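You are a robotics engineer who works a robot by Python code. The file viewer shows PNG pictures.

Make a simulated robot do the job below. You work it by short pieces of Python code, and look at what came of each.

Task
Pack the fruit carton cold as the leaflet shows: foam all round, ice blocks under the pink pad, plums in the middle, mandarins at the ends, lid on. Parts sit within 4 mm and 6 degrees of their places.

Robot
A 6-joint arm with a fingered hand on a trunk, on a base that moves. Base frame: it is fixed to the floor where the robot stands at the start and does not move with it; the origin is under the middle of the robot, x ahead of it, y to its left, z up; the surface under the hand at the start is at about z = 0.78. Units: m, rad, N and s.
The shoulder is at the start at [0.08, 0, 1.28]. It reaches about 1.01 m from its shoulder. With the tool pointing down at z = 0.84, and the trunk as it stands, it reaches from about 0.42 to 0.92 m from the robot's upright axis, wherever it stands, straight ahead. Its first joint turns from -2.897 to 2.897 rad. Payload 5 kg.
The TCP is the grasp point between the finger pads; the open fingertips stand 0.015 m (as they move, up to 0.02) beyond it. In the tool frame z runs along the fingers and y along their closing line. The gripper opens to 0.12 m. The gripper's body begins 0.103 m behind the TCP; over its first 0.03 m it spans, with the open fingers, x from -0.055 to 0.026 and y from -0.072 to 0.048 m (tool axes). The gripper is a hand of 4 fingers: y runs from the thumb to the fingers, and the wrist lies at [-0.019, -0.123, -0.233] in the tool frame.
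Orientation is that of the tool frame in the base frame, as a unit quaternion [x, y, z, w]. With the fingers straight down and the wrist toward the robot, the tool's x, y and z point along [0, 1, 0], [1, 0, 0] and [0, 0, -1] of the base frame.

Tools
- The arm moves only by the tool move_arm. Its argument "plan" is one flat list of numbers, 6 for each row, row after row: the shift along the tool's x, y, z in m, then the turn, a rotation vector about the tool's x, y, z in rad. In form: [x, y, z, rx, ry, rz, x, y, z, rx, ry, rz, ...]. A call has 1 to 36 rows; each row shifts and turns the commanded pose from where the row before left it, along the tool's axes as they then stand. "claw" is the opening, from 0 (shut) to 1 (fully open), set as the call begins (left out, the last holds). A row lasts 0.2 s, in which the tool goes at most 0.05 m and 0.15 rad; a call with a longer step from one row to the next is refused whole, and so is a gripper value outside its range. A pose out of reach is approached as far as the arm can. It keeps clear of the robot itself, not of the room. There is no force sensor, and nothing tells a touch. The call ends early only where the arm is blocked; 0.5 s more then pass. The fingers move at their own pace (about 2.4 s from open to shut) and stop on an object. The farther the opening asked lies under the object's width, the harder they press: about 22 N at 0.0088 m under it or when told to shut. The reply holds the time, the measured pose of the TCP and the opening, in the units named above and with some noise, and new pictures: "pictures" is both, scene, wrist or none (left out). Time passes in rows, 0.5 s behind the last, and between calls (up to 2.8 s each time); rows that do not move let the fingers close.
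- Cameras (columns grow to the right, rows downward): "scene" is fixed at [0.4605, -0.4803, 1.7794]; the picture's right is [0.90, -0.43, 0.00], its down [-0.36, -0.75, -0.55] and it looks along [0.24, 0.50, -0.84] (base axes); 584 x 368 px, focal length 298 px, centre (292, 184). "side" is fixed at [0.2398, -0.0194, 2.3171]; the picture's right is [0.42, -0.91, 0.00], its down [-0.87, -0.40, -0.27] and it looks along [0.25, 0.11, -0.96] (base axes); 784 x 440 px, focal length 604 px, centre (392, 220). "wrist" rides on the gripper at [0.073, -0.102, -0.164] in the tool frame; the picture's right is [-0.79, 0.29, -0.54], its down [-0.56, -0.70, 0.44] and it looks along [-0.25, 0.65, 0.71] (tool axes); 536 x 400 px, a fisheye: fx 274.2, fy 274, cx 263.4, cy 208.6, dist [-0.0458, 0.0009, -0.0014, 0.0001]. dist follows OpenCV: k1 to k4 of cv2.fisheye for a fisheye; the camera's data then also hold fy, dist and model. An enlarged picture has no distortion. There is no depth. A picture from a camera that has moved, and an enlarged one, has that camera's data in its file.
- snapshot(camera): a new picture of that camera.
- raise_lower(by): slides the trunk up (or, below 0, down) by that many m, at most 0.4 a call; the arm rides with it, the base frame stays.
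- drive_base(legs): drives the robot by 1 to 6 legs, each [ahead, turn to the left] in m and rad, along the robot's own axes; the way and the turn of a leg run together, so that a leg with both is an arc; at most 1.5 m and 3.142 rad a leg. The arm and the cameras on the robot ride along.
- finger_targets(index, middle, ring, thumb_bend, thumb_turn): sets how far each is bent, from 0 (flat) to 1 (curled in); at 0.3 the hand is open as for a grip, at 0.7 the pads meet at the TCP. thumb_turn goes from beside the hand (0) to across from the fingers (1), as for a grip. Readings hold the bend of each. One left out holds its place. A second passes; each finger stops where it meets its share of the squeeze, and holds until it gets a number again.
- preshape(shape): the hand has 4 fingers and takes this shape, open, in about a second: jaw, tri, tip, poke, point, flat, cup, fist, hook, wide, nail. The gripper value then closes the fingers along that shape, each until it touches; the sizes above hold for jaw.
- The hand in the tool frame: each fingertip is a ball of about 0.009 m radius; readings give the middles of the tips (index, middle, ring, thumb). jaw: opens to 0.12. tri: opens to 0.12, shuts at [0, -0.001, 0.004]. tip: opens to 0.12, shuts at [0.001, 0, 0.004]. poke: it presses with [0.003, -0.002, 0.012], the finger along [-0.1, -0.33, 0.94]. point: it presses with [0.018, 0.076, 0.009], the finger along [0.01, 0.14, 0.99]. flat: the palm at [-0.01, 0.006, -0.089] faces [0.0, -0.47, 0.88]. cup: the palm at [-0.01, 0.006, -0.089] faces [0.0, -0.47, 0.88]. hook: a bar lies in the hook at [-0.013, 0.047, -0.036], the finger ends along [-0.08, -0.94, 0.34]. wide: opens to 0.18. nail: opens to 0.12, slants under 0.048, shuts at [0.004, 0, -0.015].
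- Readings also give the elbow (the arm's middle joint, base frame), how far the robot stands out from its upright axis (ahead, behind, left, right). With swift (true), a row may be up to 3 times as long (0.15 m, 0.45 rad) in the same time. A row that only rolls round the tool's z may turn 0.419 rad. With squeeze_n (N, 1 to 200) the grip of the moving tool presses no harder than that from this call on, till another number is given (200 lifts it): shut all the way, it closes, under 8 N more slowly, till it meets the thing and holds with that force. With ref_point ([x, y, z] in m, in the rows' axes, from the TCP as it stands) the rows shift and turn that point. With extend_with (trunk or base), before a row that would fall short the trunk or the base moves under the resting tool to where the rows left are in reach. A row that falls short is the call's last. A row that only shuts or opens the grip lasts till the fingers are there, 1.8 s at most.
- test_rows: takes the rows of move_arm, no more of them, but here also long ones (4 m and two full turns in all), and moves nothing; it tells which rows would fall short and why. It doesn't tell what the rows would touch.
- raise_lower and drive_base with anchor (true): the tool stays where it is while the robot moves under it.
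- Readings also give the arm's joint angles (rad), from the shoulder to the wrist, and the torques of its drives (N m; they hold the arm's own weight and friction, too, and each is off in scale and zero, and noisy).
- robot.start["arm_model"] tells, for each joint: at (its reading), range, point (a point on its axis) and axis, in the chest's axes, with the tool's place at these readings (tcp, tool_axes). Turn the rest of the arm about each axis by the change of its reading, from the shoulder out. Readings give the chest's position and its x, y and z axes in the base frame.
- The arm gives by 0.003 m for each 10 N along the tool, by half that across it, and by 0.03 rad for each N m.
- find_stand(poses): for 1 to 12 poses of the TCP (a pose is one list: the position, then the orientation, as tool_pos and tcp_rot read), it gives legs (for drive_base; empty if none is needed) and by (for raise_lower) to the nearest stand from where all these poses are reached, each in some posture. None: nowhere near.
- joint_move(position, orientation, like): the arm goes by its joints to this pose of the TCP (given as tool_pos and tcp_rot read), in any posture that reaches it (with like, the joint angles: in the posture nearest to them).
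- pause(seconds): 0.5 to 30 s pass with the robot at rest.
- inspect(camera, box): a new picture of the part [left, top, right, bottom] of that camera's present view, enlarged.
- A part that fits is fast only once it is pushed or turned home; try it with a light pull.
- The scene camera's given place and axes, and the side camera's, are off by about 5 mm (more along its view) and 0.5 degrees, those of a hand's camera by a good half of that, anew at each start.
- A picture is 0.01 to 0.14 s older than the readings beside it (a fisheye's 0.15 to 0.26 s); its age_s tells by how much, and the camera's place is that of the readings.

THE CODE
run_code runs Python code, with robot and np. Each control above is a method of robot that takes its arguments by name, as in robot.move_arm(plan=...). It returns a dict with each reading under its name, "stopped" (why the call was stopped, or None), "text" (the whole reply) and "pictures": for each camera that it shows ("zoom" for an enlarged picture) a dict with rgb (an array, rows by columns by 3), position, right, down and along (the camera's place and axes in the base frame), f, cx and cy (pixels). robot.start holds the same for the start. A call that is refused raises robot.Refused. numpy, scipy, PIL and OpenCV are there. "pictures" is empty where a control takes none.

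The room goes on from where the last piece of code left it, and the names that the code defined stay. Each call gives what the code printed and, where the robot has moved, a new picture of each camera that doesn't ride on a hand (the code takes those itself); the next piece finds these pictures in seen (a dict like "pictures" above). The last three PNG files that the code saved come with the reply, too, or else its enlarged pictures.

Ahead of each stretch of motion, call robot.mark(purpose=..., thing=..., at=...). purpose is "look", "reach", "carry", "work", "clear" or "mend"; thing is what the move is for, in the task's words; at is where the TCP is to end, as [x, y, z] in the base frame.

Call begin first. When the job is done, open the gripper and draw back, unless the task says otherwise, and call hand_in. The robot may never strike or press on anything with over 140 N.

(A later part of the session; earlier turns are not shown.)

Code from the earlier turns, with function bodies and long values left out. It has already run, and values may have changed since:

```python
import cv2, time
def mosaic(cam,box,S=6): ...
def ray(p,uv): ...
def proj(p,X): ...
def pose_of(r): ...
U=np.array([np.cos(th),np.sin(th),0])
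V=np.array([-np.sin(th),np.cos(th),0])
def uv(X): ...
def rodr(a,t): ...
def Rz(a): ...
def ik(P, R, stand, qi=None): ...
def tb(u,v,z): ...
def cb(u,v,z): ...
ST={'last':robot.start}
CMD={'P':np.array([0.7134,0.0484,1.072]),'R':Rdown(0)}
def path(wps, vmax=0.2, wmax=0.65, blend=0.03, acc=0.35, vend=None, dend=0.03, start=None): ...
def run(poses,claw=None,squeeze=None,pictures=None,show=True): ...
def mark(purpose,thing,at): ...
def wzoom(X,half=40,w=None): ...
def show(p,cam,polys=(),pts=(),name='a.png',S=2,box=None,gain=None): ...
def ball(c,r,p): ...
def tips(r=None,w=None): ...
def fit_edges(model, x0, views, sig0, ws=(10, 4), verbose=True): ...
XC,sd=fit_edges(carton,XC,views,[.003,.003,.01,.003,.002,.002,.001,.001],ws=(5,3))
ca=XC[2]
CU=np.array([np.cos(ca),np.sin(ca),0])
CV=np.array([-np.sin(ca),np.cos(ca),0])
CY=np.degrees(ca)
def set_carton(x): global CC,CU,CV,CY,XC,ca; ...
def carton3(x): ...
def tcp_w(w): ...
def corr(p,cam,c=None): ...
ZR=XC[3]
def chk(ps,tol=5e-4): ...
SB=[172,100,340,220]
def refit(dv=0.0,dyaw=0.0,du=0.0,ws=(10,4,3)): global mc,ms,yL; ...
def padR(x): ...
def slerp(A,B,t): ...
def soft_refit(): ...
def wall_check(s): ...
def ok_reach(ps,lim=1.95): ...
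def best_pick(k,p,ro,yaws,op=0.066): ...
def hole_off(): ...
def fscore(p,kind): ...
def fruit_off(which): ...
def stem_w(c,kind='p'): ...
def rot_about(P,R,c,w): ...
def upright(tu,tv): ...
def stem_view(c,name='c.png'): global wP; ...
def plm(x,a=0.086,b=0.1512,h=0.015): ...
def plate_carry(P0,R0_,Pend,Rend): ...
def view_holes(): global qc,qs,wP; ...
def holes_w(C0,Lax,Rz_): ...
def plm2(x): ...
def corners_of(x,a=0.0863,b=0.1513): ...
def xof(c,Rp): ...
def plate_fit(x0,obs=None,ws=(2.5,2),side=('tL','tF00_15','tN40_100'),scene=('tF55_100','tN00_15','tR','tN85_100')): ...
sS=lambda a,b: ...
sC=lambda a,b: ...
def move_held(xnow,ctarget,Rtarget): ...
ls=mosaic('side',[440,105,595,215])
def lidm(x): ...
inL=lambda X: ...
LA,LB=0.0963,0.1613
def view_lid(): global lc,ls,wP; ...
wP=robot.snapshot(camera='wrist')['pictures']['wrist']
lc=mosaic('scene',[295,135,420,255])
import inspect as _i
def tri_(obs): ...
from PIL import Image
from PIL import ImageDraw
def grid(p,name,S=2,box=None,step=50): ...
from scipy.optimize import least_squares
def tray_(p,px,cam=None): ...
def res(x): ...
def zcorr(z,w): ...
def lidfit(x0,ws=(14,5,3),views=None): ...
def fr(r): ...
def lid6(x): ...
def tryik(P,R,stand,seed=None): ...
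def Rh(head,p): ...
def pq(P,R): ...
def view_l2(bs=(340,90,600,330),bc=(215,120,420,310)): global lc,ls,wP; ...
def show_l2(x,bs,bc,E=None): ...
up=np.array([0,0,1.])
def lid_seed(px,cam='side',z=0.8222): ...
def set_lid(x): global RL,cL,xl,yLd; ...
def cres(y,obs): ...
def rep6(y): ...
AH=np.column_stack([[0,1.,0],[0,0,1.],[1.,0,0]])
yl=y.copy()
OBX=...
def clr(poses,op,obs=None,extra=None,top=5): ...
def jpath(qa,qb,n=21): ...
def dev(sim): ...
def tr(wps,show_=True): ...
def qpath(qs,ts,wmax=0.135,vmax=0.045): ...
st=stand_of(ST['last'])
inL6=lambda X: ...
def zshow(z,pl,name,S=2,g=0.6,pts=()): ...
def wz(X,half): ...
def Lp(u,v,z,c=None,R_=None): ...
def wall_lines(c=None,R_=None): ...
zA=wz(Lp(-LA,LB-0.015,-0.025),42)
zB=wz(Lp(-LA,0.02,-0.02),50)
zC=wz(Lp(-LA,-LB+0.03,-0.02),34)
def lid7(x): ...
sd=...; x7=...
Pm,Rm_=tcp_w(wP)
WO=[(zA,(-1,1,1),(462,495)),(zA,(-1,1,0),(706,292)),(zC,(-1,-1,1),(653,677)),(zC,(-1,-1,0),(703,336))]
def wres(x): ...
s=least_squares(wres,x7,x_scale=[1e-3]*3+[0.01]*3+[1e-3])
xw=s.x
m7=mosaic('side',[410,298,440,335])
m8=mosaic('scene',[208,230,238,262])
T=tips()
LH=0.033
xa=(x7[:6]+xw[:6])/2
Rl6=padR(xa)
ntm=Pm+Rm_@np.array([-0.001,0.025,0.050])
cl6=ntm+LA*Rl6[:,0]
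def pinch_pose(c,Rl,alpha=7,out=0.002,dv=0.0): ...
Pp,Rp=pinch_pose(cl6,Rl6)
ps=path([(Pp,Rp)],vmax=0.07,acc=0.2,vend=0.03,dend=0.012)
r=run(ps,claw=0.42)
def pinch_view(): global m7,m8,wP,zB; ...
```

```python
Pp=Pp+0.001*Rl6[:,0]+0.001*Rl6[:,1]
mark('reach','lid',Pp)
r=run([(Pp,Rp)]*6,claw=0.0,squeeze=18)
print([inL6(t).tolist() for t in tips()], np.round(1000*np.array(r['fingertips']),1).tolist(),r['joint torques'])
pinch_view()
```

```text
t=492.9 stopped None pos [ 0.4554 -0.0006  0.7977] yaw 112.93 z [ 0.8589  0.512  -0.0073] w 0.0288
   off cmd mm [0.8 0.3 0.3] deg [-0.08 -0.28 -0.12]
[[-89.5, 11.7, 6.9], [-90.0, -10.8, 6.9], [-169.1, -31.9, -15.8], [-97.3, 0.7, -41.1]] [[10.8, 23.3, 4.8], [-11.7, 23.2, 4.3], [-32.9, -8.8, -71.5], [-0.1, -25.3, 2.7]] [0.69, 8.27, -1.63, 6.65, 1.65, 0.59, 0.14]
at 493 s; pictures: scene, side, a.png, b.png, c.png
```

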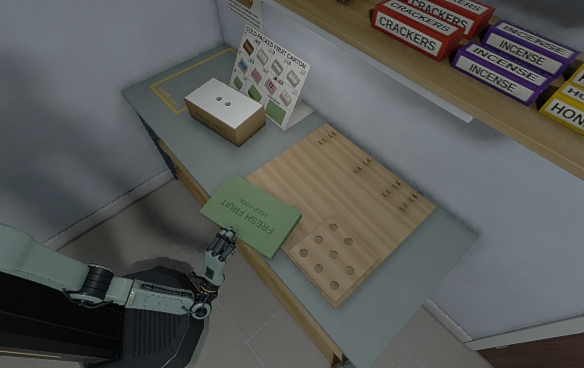

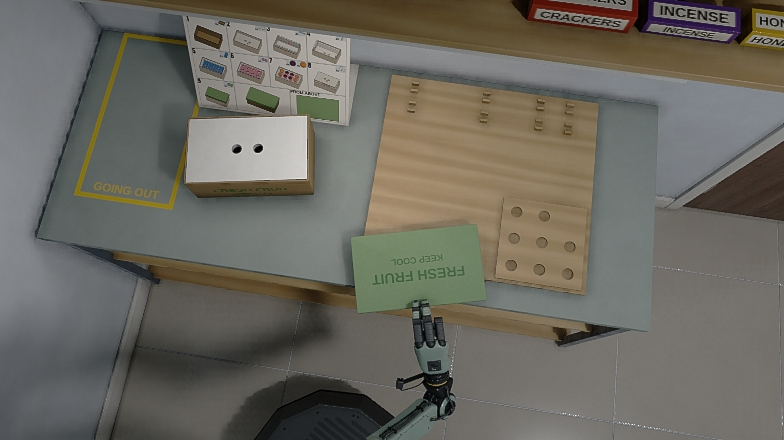

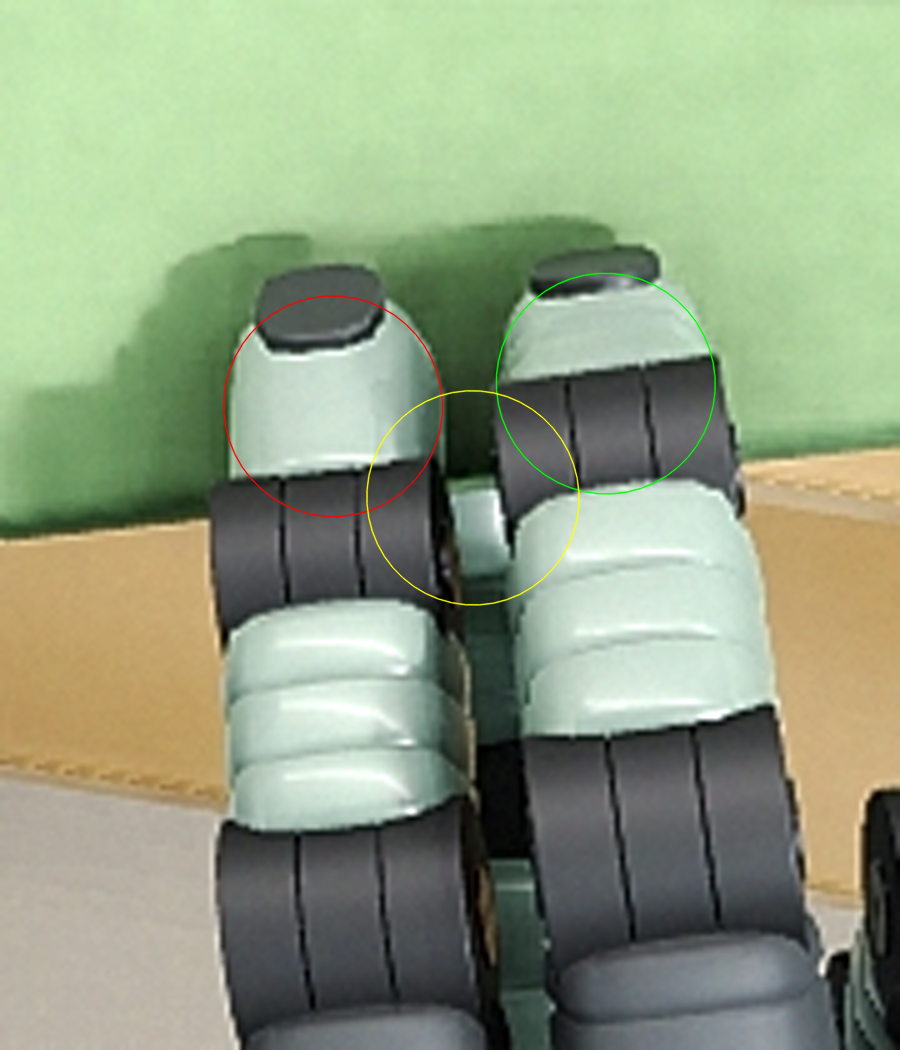

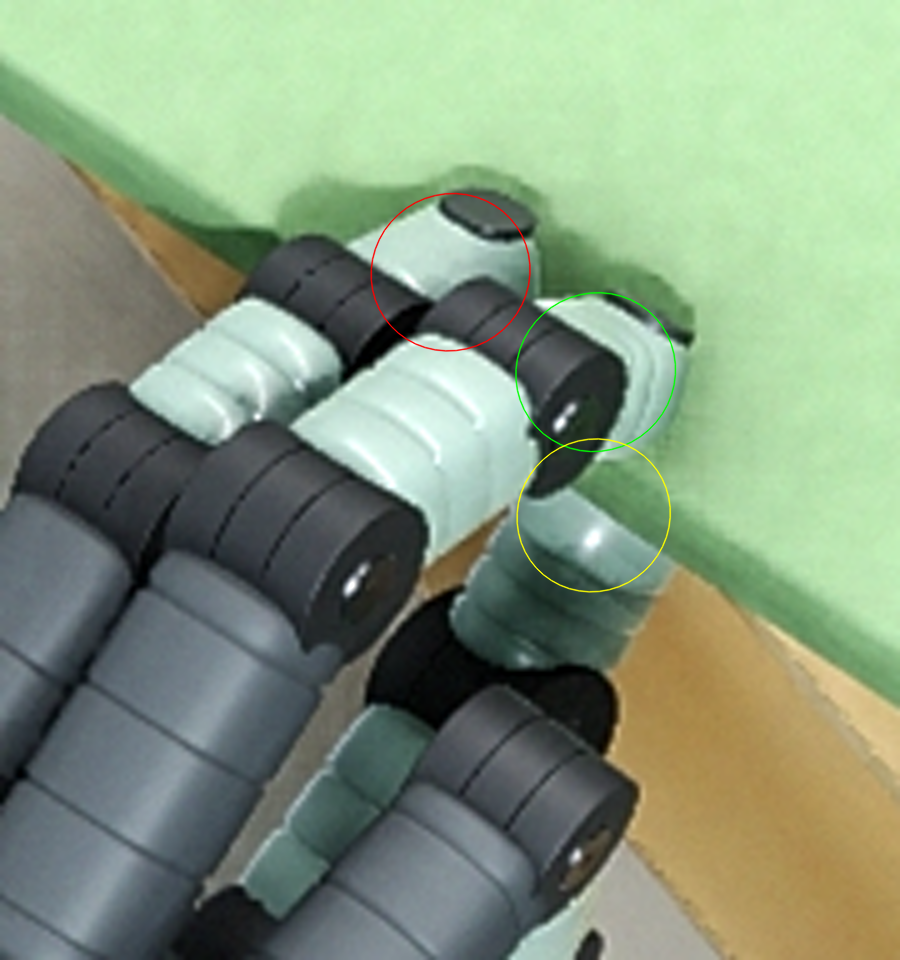

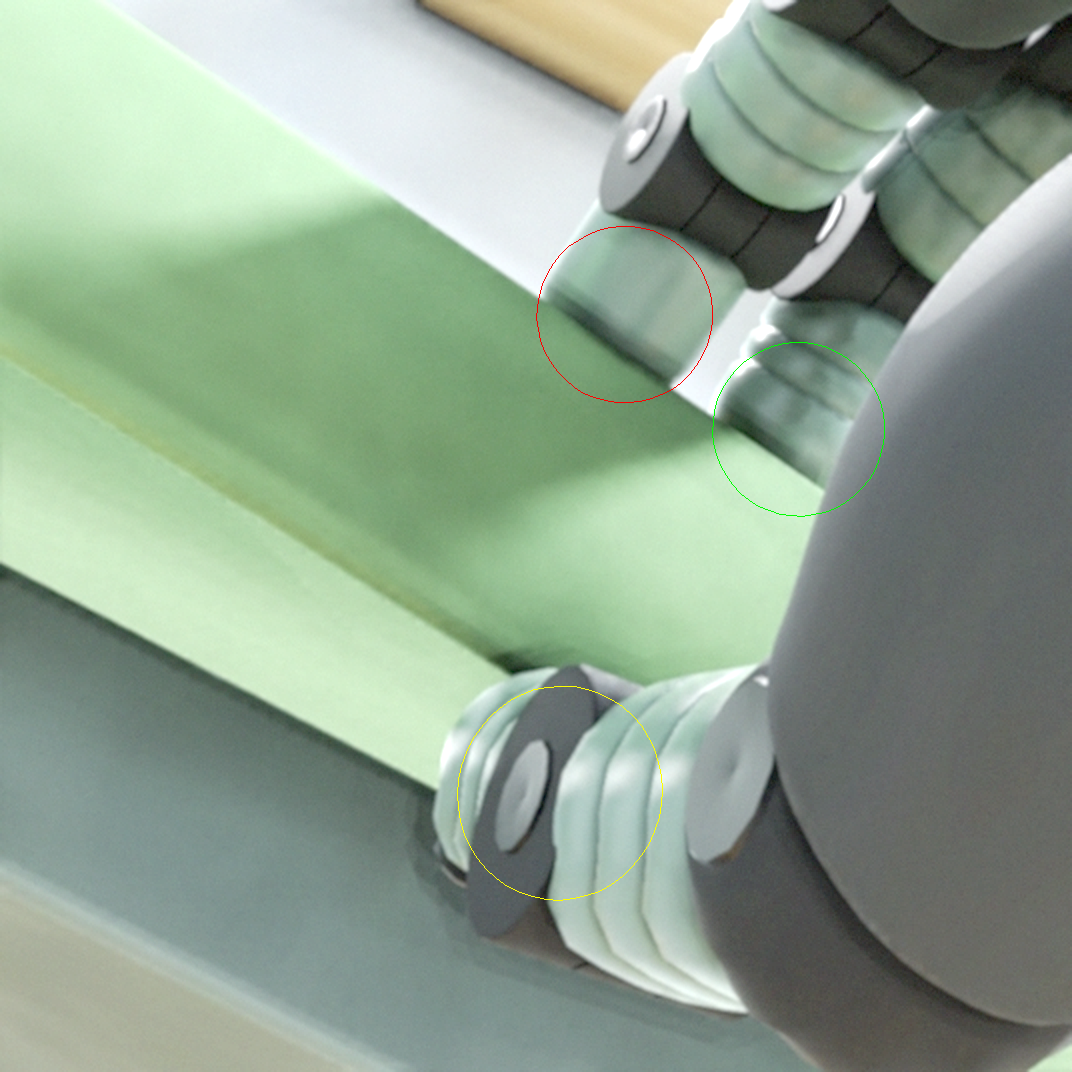

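```python
mark('carry','lid',cb(-0.09,0,0.93))
P0_,R0_=pose_of(ST['last'])
x_before=x7[:6].copy()
Pn=CMD['P']+0.04*up
r=run(path([(Pn,Rp)],vmax=0.06,acc=0.15)); print(np.round(1000*np.array(r['fingertips']),1).tolist(),r['joint torques'])
bs=(335,205,505,350); bc=(165,160,315,295); view_l2(bs,bc)
LH=0.032
def lid6(x): 
    E=plm(x,LA-0.0005,LB-0.0005,LH-0.0005); A,B=E['bN']; E['bNl']=(A+(B-A)*0.62,B); E['bNr']=(A,A+(B-A)*0.4); A,B=E['tN']; E['tNl']=(A+(B-A)*0.6,B); E['tNr']=(A,A+(B-A)*0.4); return E
yp=x_before.copy(); yp[2]+=0.04
show_l2(None,bs,bc,lid6(yp))
```

```text
t=494.5 stopped None pos [ 0.4534 -0.001   0.8371] yaw 106.54 z [ 0.858   0.5135 -0.0132] w 0.0284
   off cmd mm [-1.2 -0.1 -0.3] deg [-0.17  0.05 -0.01]
[[12.3, 23.1, 4.2], [-11.2, 23.4, 4.1], [-32.8, -4.1, -77.9], [1.8, -25.0, 3.6]] [0.01, 7.12, -1.42, 8.3, 2.44, 0.58, 0.18]
at 494 s; pictures: scene, side, a.png, b.png, c.png
```

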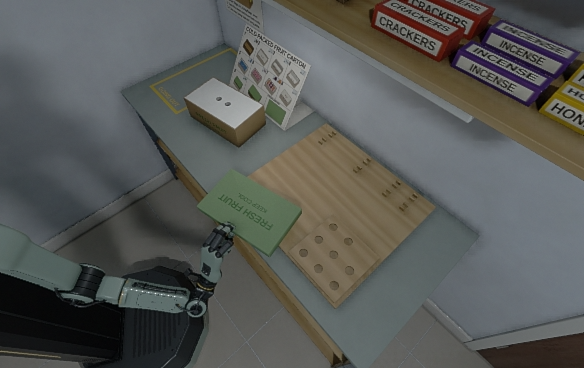

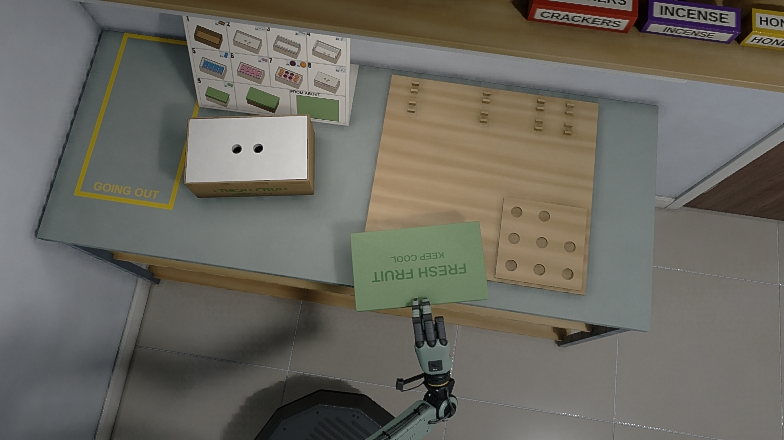

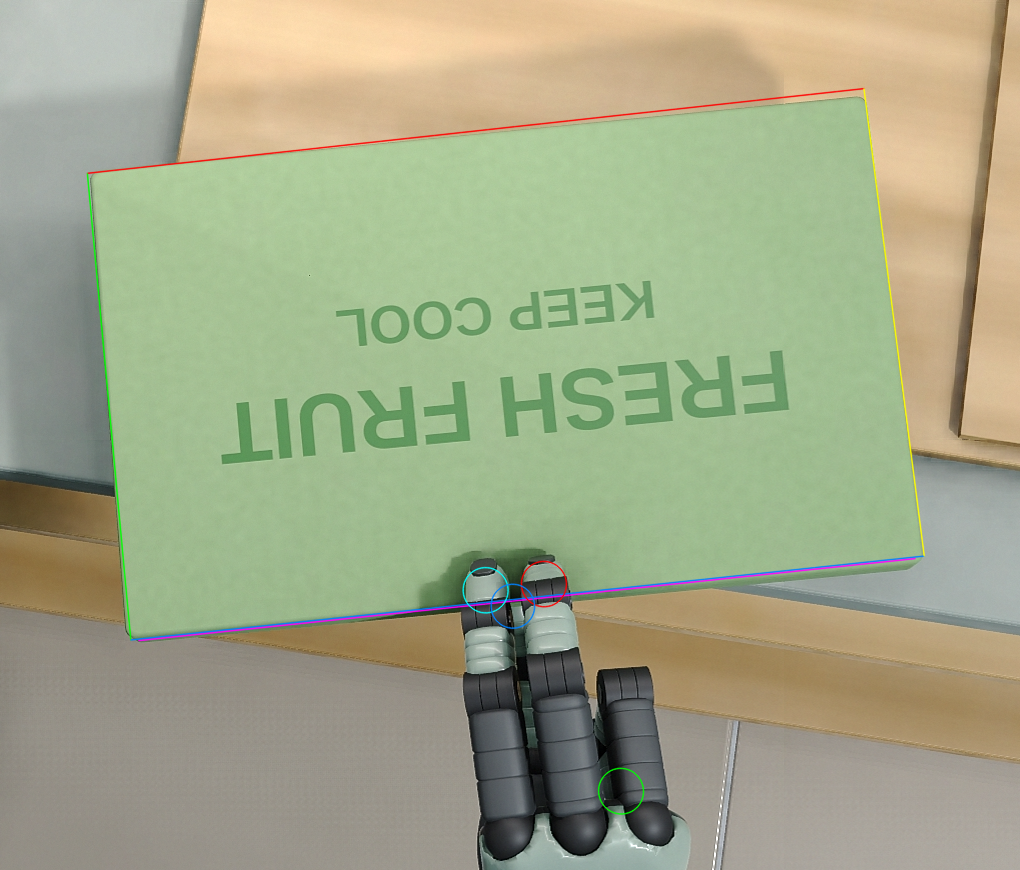

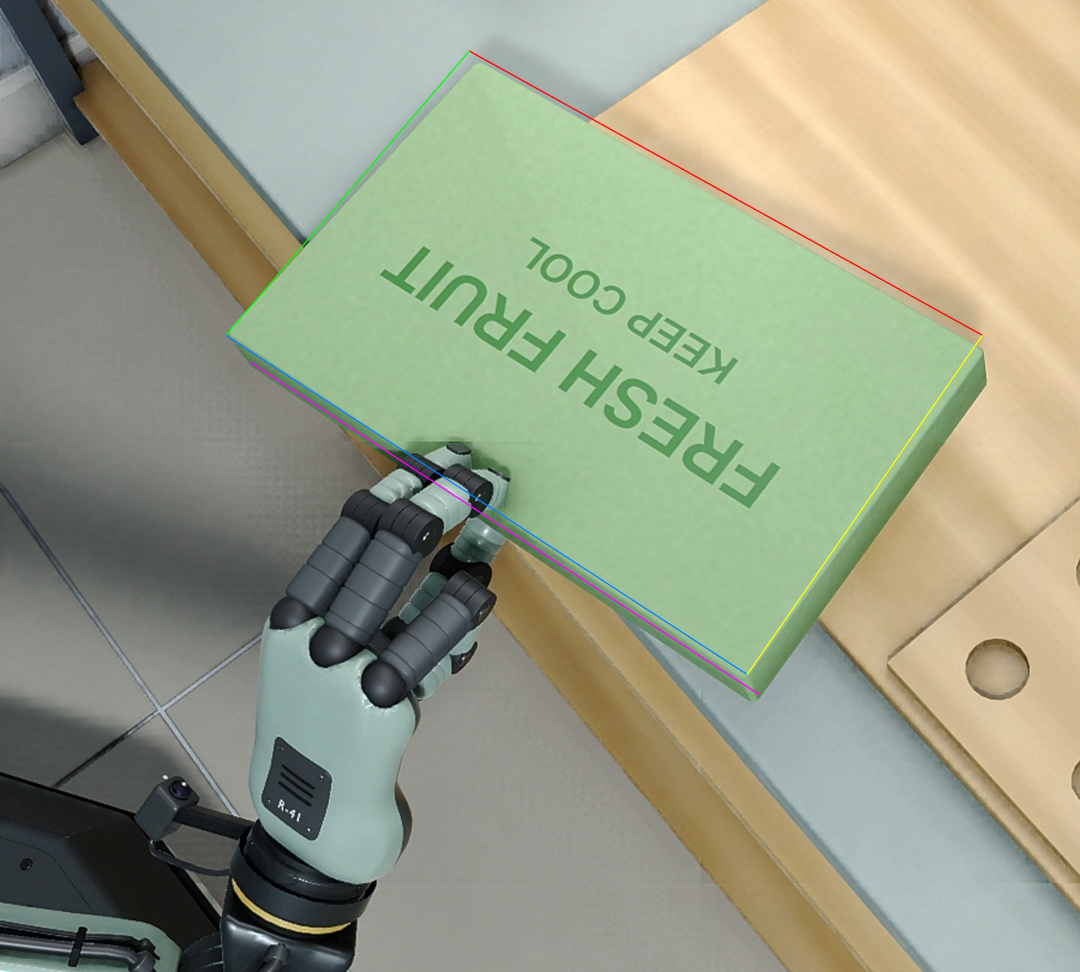

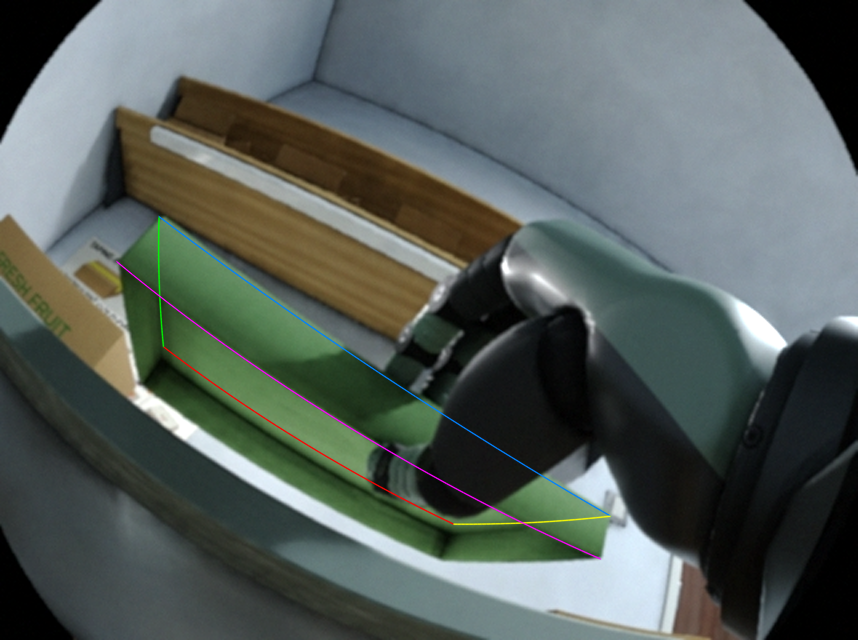

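```python
cS=corr(ls,'side'); cC=corr(lc,'scene')
def corn(y,i,h=0,ins=0.0005):
    a,b=((1,1),(1,-1),(-1,-1),(-1,1))[i]; return np.array(y[:3])+padR(y)@np.array([a*(LA-ins),b*(LB-ins),-h if h else -0.0005])
def cres(y,obs): return np.concatenate([(proj(c,corn(y,i,h))-np.array(p))/s for c,i,h,p,s in obs])
obs=[(cS,0,0,(91,174),1),(cS,1,0,(865,96),1),(cS,2,0,(923,557),1),(cS,3,0,(126,632),1),(cC,0,0,(479/1.2,61/1.2),1),(cC,1,0,(984/1.2,348/1.2),1),(cC,2,LH,(754/1.2,702/1.2),1),(cC,3,0,(229/1.2,334/1.2),1)]
s=least_squares(cres,yp,args=(obs,)); y=s.x; print(np.round(s.fun,1)); rep6(y)
VW=lambda:[(ls,'side',{'tF':0,'tL':0,'tR':0,'bNl':0,'bNr':0},1.0),(lc,'scene',{'tF':0,'tL':0,'bR':0,'bNr':0,'bNl':0},1.0)]
y,sd=fit_edges(lid6,y,VW(),[0.003,0.003,0.003,0.02,0.02,0.02],ws=(4,3)); rep6(y); print(sd)
cH,RH=np.array(y[:3]),padR(y)
def under_lines(c,R_,t=0.003):
    out=[]
    for ins,h in ((0,LH),(t,LH),(t,0.003)):
        C=[c+R_@np.array([a*(LA-ins),b*(LB-ins),-h]) for a,b in ((1,1),(1,-1),(-1,-1),(-1,1),(1,1))]
        out.append(np.vstack([np.linspace(C[i],C[i+1],20) for i in range(4)]))
    out.append(np.linspace(c+R_@np.array([-LA,LB,0]),c+R_@np.array([-LA,-LB,0]),30)); return out
zA=wz(Lp(-LA+0.03,LB-0.01,-0.03,cH,RH),62); zB=wz(Lp(LA,LB-0.02,-0.03,cH,RH),30); zC=wz(Lp(-0.01,-LB+0.02,-0.03,cH,RH),62)
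zshow(zA,[],'a.png'); zshow(zB,under_lines(cH,RH),'b.png'); zshow(zC,under_lines(cH,RH),'c.png')
```

```text
[ 1.3 -1.6 -1.3 -0.3 -1.4  1.8  2.1  2.5  0.5  0.5  0.4  0.3  0.5 -2.4  0.  -1.3]
centre uv [ 0.5304 -0.1032  0.8554] yaw rel U 14.4 far side up 3.3 left up -3.1
 bottom corners [[0.586, 0.076, 0.817], [0.666, -0.237, 0.835], [0.479, -0.285, 0.824], [0.4, 0.028, 0.806]] near bottom mid [ 0.4398 -0.1285  0.8149]
si:tF(n18 3.1/0.5) si:tL(n40 2.4/0.3) si:tR(n39 0.6/0.3) si:bNl(n39 0.4/0.2) si:bNr(n39 0.2/0.2) sc:tF(n40 1.0/0.5) sc:tL(n40 -0.5/0.5) sc:bR(n40 1.5/0.1) sc:bNr(n39 0.9/0.1) sc:bNl(n39 1.3/0.2)
centre uv [ 0.5289 -0.1043  0.8561] yaw rel U 14.5 far side up 3.9 left up -2.5
 bottom corners [[0.585, 0.075, 0.821], [0.664, -0.237, 0.835], [0.478, -0.285, 0.822], [0.399, 0.027, 0.808]] near bottom mid [ 0.4386 -0.1292  0.8147]
[0.0002 0.0002 0.0004 0.0045 0.0058 0.001 ]
at 494 s; pictures: a.png, b.png, c.png
```

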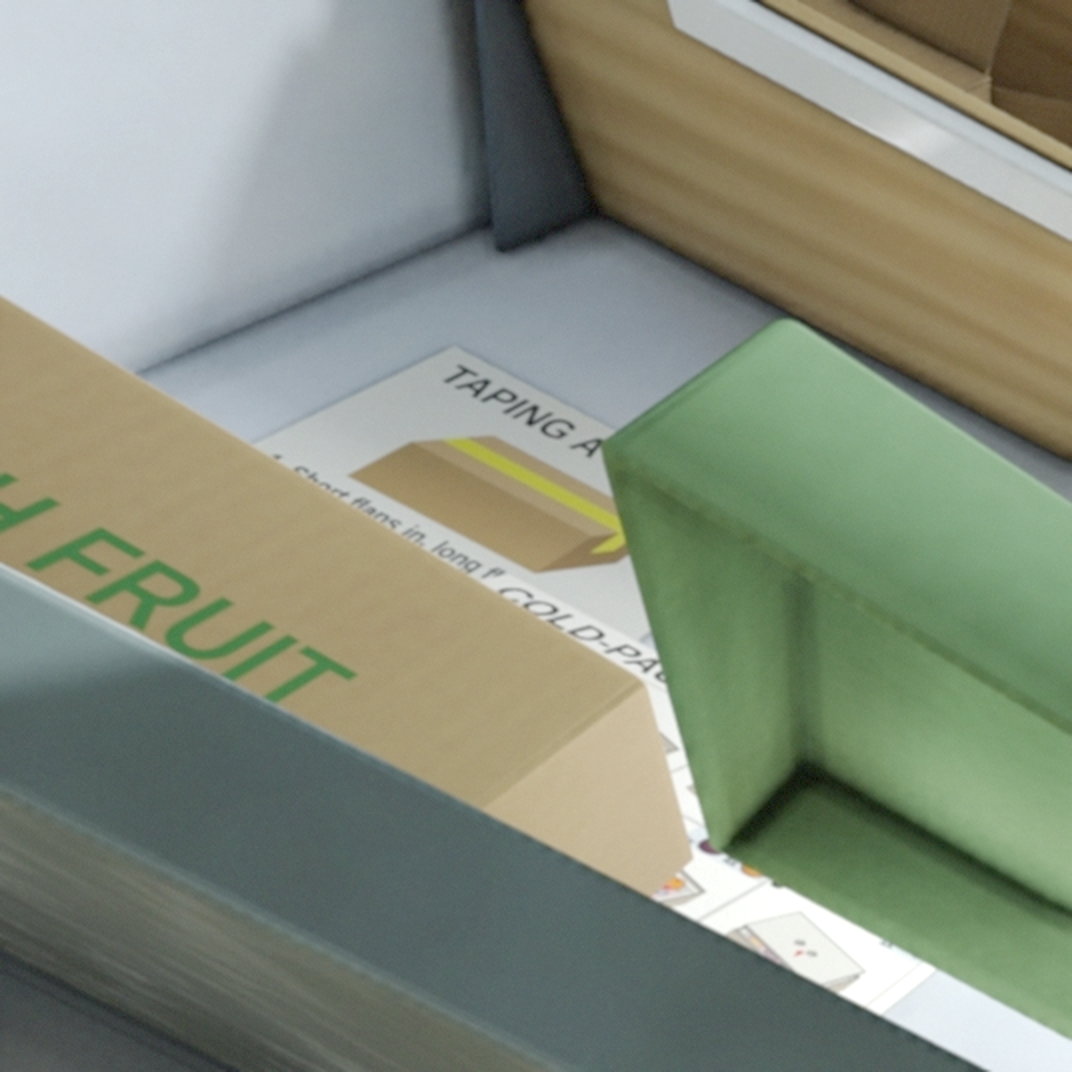

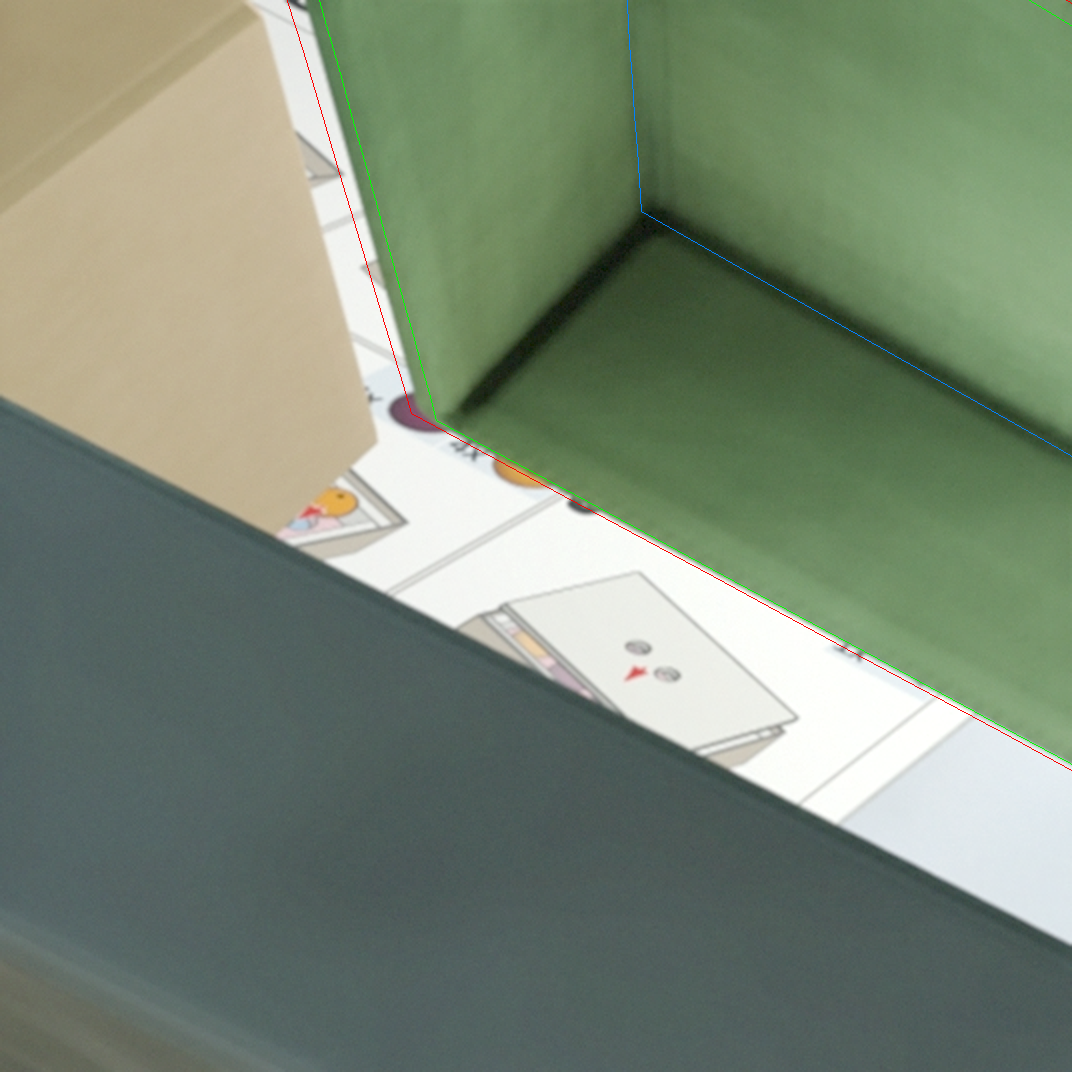

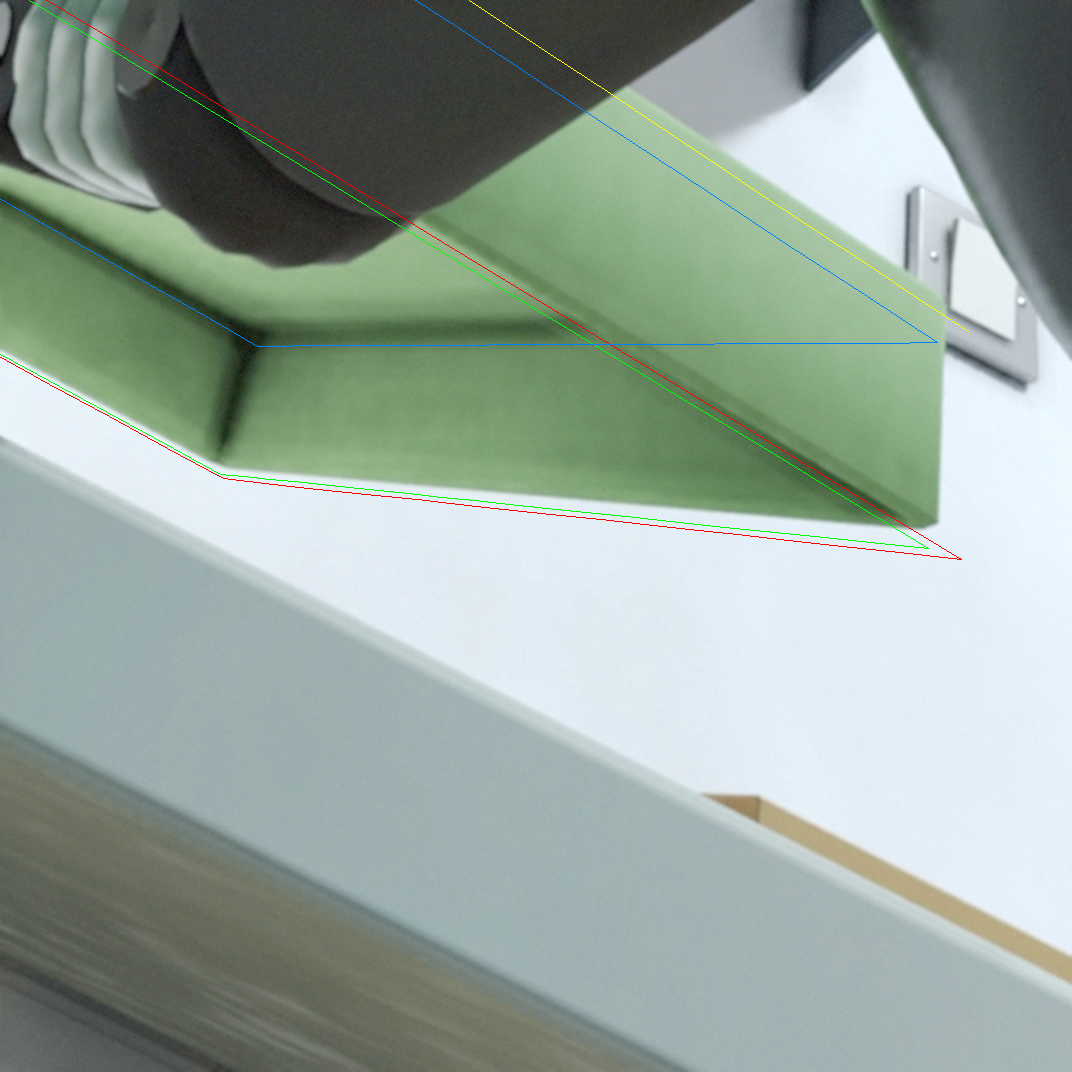

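```python
def zpx(u,v,half): return zcorr(robot.inspect(camera='wrist',box=[float(u-half),float(v-half),float(u+half),float(v+half)])['pictures']['zoom'],wP)
def zenh(z,name,lo=2,hi=70):
    a=z['rgb'].astype(float); g=cv2.GaussianBlur(a[...,1],(0,0),1.2); m=(a[...,1]-a[...,2]>0.12*a[...,1])&(a[...,1]-a[...,0]>0.1*a[...,1])
    l,h=np.percentile(g[m],[1,99]); o_=np.clip((g-l)/(h-l),0,1)*255
    Image.fromarray(o_.astype(np.uint8)).resize((1072,1072),Image.LANCZOS).save(name)
cW=corr(wP,'wrist')
pA=proj(cW,Lp(-LA+0.006,LB-0.012,-0.03,cH,RH)); pC=proj(cW,Lp(-LA+0.012,-LB+0.012,-0.03,cH,RH)); pB=proj(cW,Lp(LA,LB-0.012,-0.022,cH,RH))
zA=zpx(*pA,22); zC=zpx(*pC,22); zB=zpx(*pB,20)
zenh(zA,'a.png'); zenh(zB,'b.png'); zenh(zC,'c.png')
```

```text
at 494 s; pictures: a.png, b.png, c.png
```

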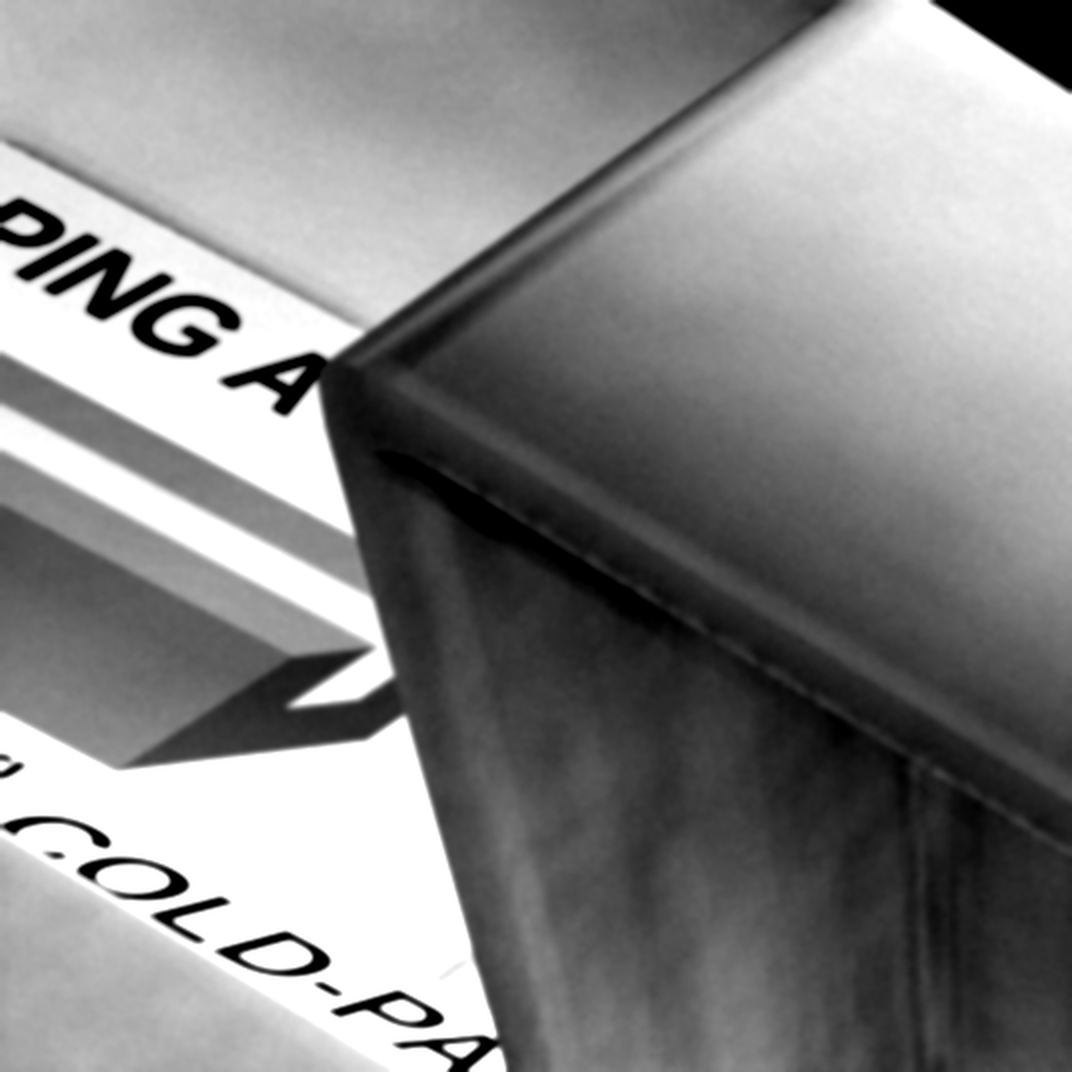

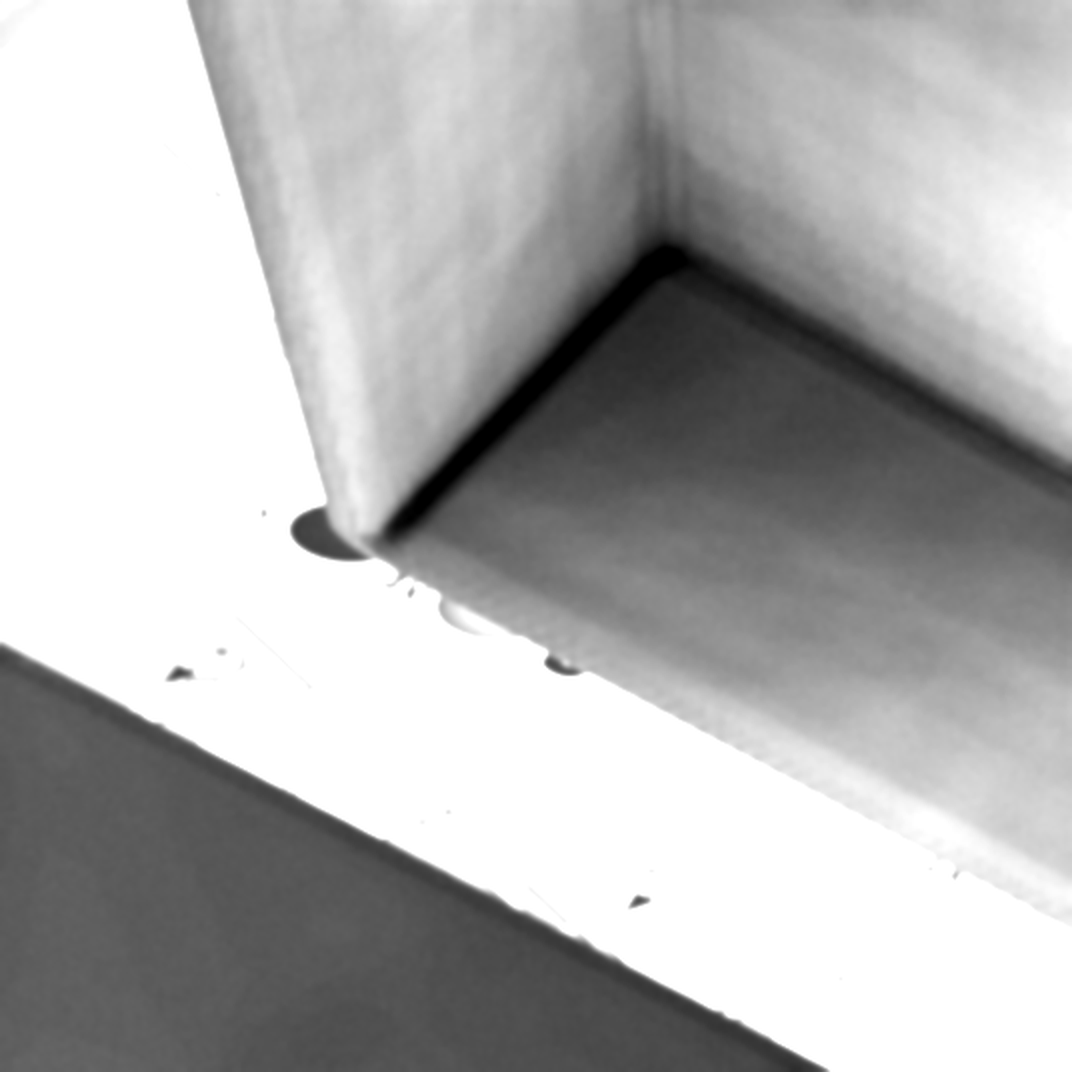

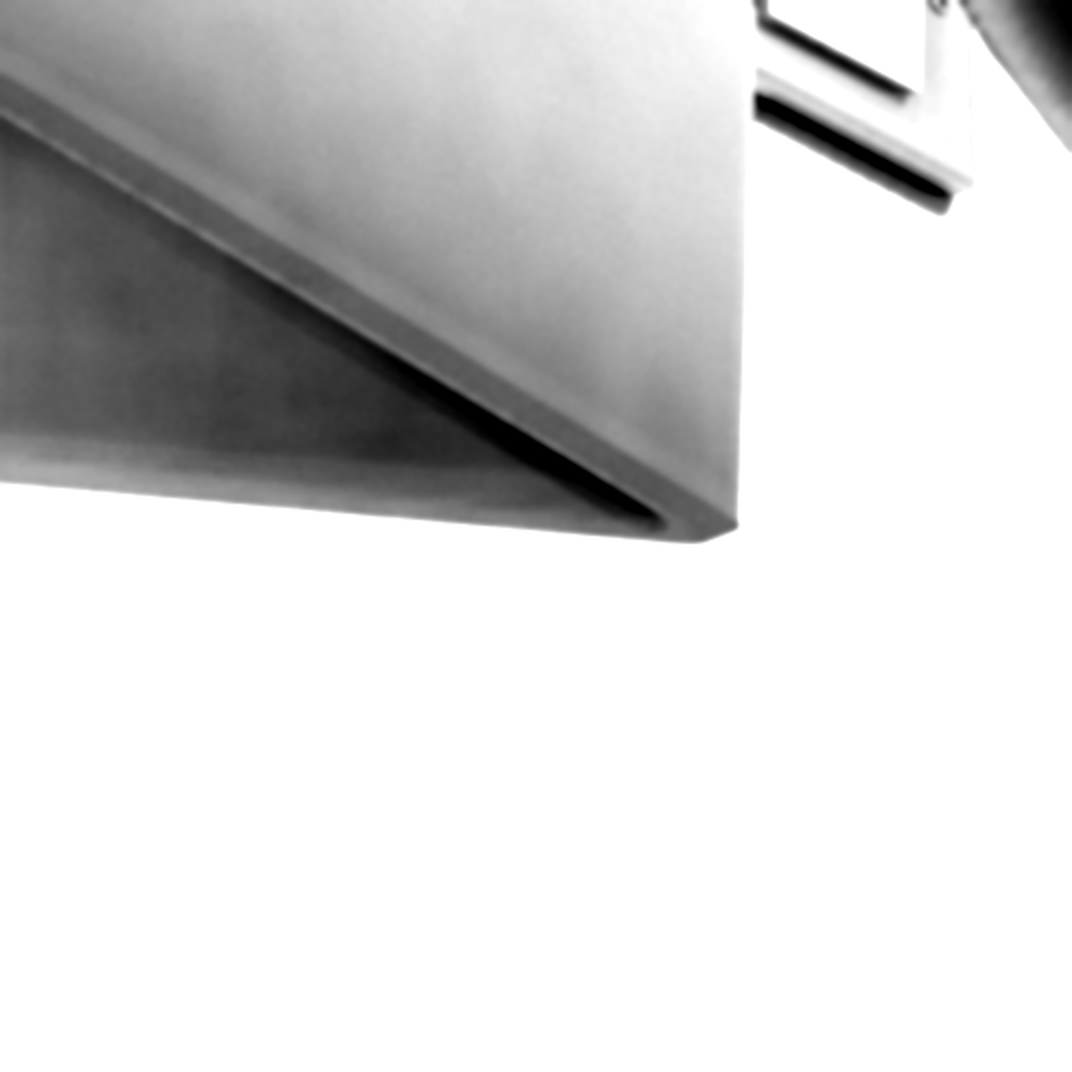

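```python
def onplane(z,px,c,n):
    o_,d=ray(z,px); return o_+d*((c-o_)@n)/(d@n)
cb_=cH-LH*RH[:,2]
for nm,z,pts in (('NL',zA,[(307,322),(378,450)]),('NR',zC,[(778,549),(668,524)])):
    X=[(onplane(z,(p[0]/2,p[1]/2),cb_,RH[:,2])-cH)@RH for p in pts]; print(nm,np.round(1000*X[0],1),np.round(1000*X[1],1),np.round(1000*(X[1]-X[0]),1))
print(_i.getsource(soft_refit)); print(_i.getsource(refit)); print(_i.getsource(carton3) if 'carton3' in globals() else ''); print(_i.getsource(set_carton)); print(SB)
```

```text
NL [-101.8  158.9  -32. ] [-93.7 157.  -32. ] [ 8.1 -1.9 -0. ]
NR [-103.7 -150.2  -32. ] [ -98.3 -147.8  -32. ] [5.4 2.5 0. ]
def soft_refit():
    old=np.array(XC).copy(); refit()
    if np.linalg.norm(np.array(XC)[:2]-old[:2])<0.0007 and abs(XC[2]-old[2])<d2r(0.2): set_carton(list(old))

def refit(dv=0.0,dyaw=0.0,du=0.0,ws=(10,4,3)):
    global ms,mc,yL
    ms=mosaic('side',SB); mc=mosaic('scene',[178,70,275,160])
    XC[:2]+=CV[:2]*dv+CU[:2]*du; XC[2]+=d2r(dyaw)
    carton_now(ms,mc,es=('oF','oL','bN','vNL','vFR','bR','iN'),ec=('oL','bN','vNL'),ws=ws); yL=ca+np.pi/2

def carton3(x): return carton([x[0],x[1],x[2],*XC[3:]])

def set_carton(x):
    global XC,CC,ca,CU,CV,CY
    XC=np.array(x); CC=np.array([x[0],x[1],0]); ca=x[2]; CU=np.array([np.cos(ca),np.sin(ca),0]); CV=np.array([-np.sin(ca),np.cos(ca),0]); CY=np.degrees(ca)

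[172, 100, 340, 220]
at 494 s; pictures: none, as the robot has not moved
```

```python
print(np.round(XC,4)); refit(ws=(4,3)); print(np.round(XC,4),CY)
OBX['carton']=(cb(0,0,0.835),Rz(ca),np.array([0.0905,0.15525,0.056])); OBX['tray']=(tb(0.805,-0.243,0.783),np.column_stack([U,V,up]),np.array([0.27,0.29,0.005]))
OBX['leaf']=(tb(0.98,0.36,0.93),np.column_stack([U,V,up]),np.array([0.065,0.215,0.15]))
def held(c,R_): return (CMD['R'].T@(c-CMD['P']),CMD['R'].T@R_)
HL=held(cH,RH); print('lid in hand',np.round(1000*HL[0],1),np.round(HL[1],3))
def lid_at(tau,uf,zf,v=0.0):
    # lid tipped tau deg (far side down); its far skirt's inner bottom edge at (uf,zf) in the carton frame, z from the rim
    R_=Rz(ca)@rodr(np.array([0,1.,0]),np.radians(tau)); X=cb(uf,v,ZR+zf)
    return X-R_@np.array([LA-0.004,0,-LH]),R_
def hand_of(c,R_,H=None):
    H=H or HL; Rr=R_@H[1].T; return c-Rr@H[0],Rr
def lid_pts(H):
    d={}
    for a in (-1,0,1):
        for b in (-1,-0.5,0,0.5,1):
            if abs(a)==1 or abs(b)==1: d['L%d%+.1f'%(a,b)]=(*(H[0]+H[1]@np.array([a*LA,b*LB,-LH])),0)
    return d
cT,RT=lid_at(8,0.0935,0.014); PT,RTh=hand_of(cT,RT)
c1=tb(0.555,-0.03,0.95); R1=slerp(RH,RT,0.3); P1,R1h=hand_of(c1,R1)
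c2=cT+0.022*up-0.04*CU-0.12*CV; P2,R2h=hand_of(c2,slerp(RH,RT,0.85))
ps=path([(P1,R1h),(P2,R2h),(PT,RTh)],vmax=0.18,wmax=0.4,blend=0.06,acc=0.18)
q=np.array(ST['last']['joint angles'])
for i,(P_,R_) in enumerate(ps):
    q,e,el,wr=ik(P_,R_,st,q)
    if i%2==0 or i==len(ps)-1: print(i,np.round(uv(P_),3),np.round(q[[0,1,3,4,5,6]],2),round(e,5))
clr(ps,0.03,obs=('table','carton','tray','leaf'),extra=lid_pts(HL),top=8)
print(tr(ps))
```

```text
[0.6216 0.5613 0.469  0.8911 0.0904 0.1552 0.0025 0.7769]
si:oF(n37 -0.2/0.5) si:oL(n40 1.1/0.3) si:bN(n40 0.8/0.4) si:vNL(n39 0.5/0.6) si:vFR(n39 -0.0/0.1) si:bR(n40 1.0/0.3) si:iN(n39 -2.4/0.5) sc:bN(n40 0.5/0.2) sc:vNL(n40 -0.4/0.0)
carton moved mm [0.01 0.  ] deg 0.01
[0.6216 0.5613 0.4691 0.8911 0.0904 0.1552 0.0025 0.7769] 26.875314270697146
lid in hand [-4.  19.5 94.3] [[-0.013  1.    -0.005]
 [ 0.077  0.006  0.997]
 [ 0.997  0.012 -0.078]]
0 [ 0.438 -0.123  0.841] [ 0.31 -0.02  1.24 -0.81  1.42  0.93] 0.0
2 [ 0.444 -0.105  0.865] [ 0.26 -0.08  1.38 -0.81  1.31  0.97] 0.0
4 [ 0.456 -0.069  0.909] [ 0.15 -0.16  1.62 -0.82  1.1   1.02] 1e-05
6 [ 0.486 -0.013  0.941] [-0.06 -0.19  1.76 -0.79  0.85  0.96] 0.0
8 [0.526 0.047 0.949] [-0.28 -0.15  1.77 -0.66  0.64  0.77] 0.0
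10 [0.565 0.106 0.955] [-0.48 -0.08  1.74 -0.46  0.48  0.51] 0.0
12 [0.605 0.166 0.962] [-0.63  0.02  1.66 -0.17  0.38  0.18] 0.0
14 [0.64  0.228 0.966] [-0.77  0.14  1.56  0.19  0.35 -0.23] 0.0
16 [0.656 0.295 0.96 ] [-0.9   0.23  1.42  0.49  0.41 -0.55] 0.0
18 [0.661 0.339 0.953] [-0.98  0.29  1.32  0.61  0.48 -0.68] 1e-05
20 [0.663 0.355 0.951] [-1.    0.32  1.28  0.63  0.51 -0.71] 0.0
[(('L1-0.5', 'carton'), (15.2, 20)), (('L1+0.0', 'carton'), (15.2, 20)), (('L1+0.5', 'carton'), (15.2, 20)), (('L1+1.0', 'carton'), (15.5, 19)), (('L1-1.0', 'carton'), (16.4, 20)), (('ttip', 'carton'), (26.7, 20)), (('tnail', 'carton'), (26.9, 20)), (('L0-1.0', 'carton'), (27.6, 20))]
every row is in reach
at 494 s; pictures: scene, side, 1872_zoom.png, 1873_zoom.png, 1874_zoom.png
```

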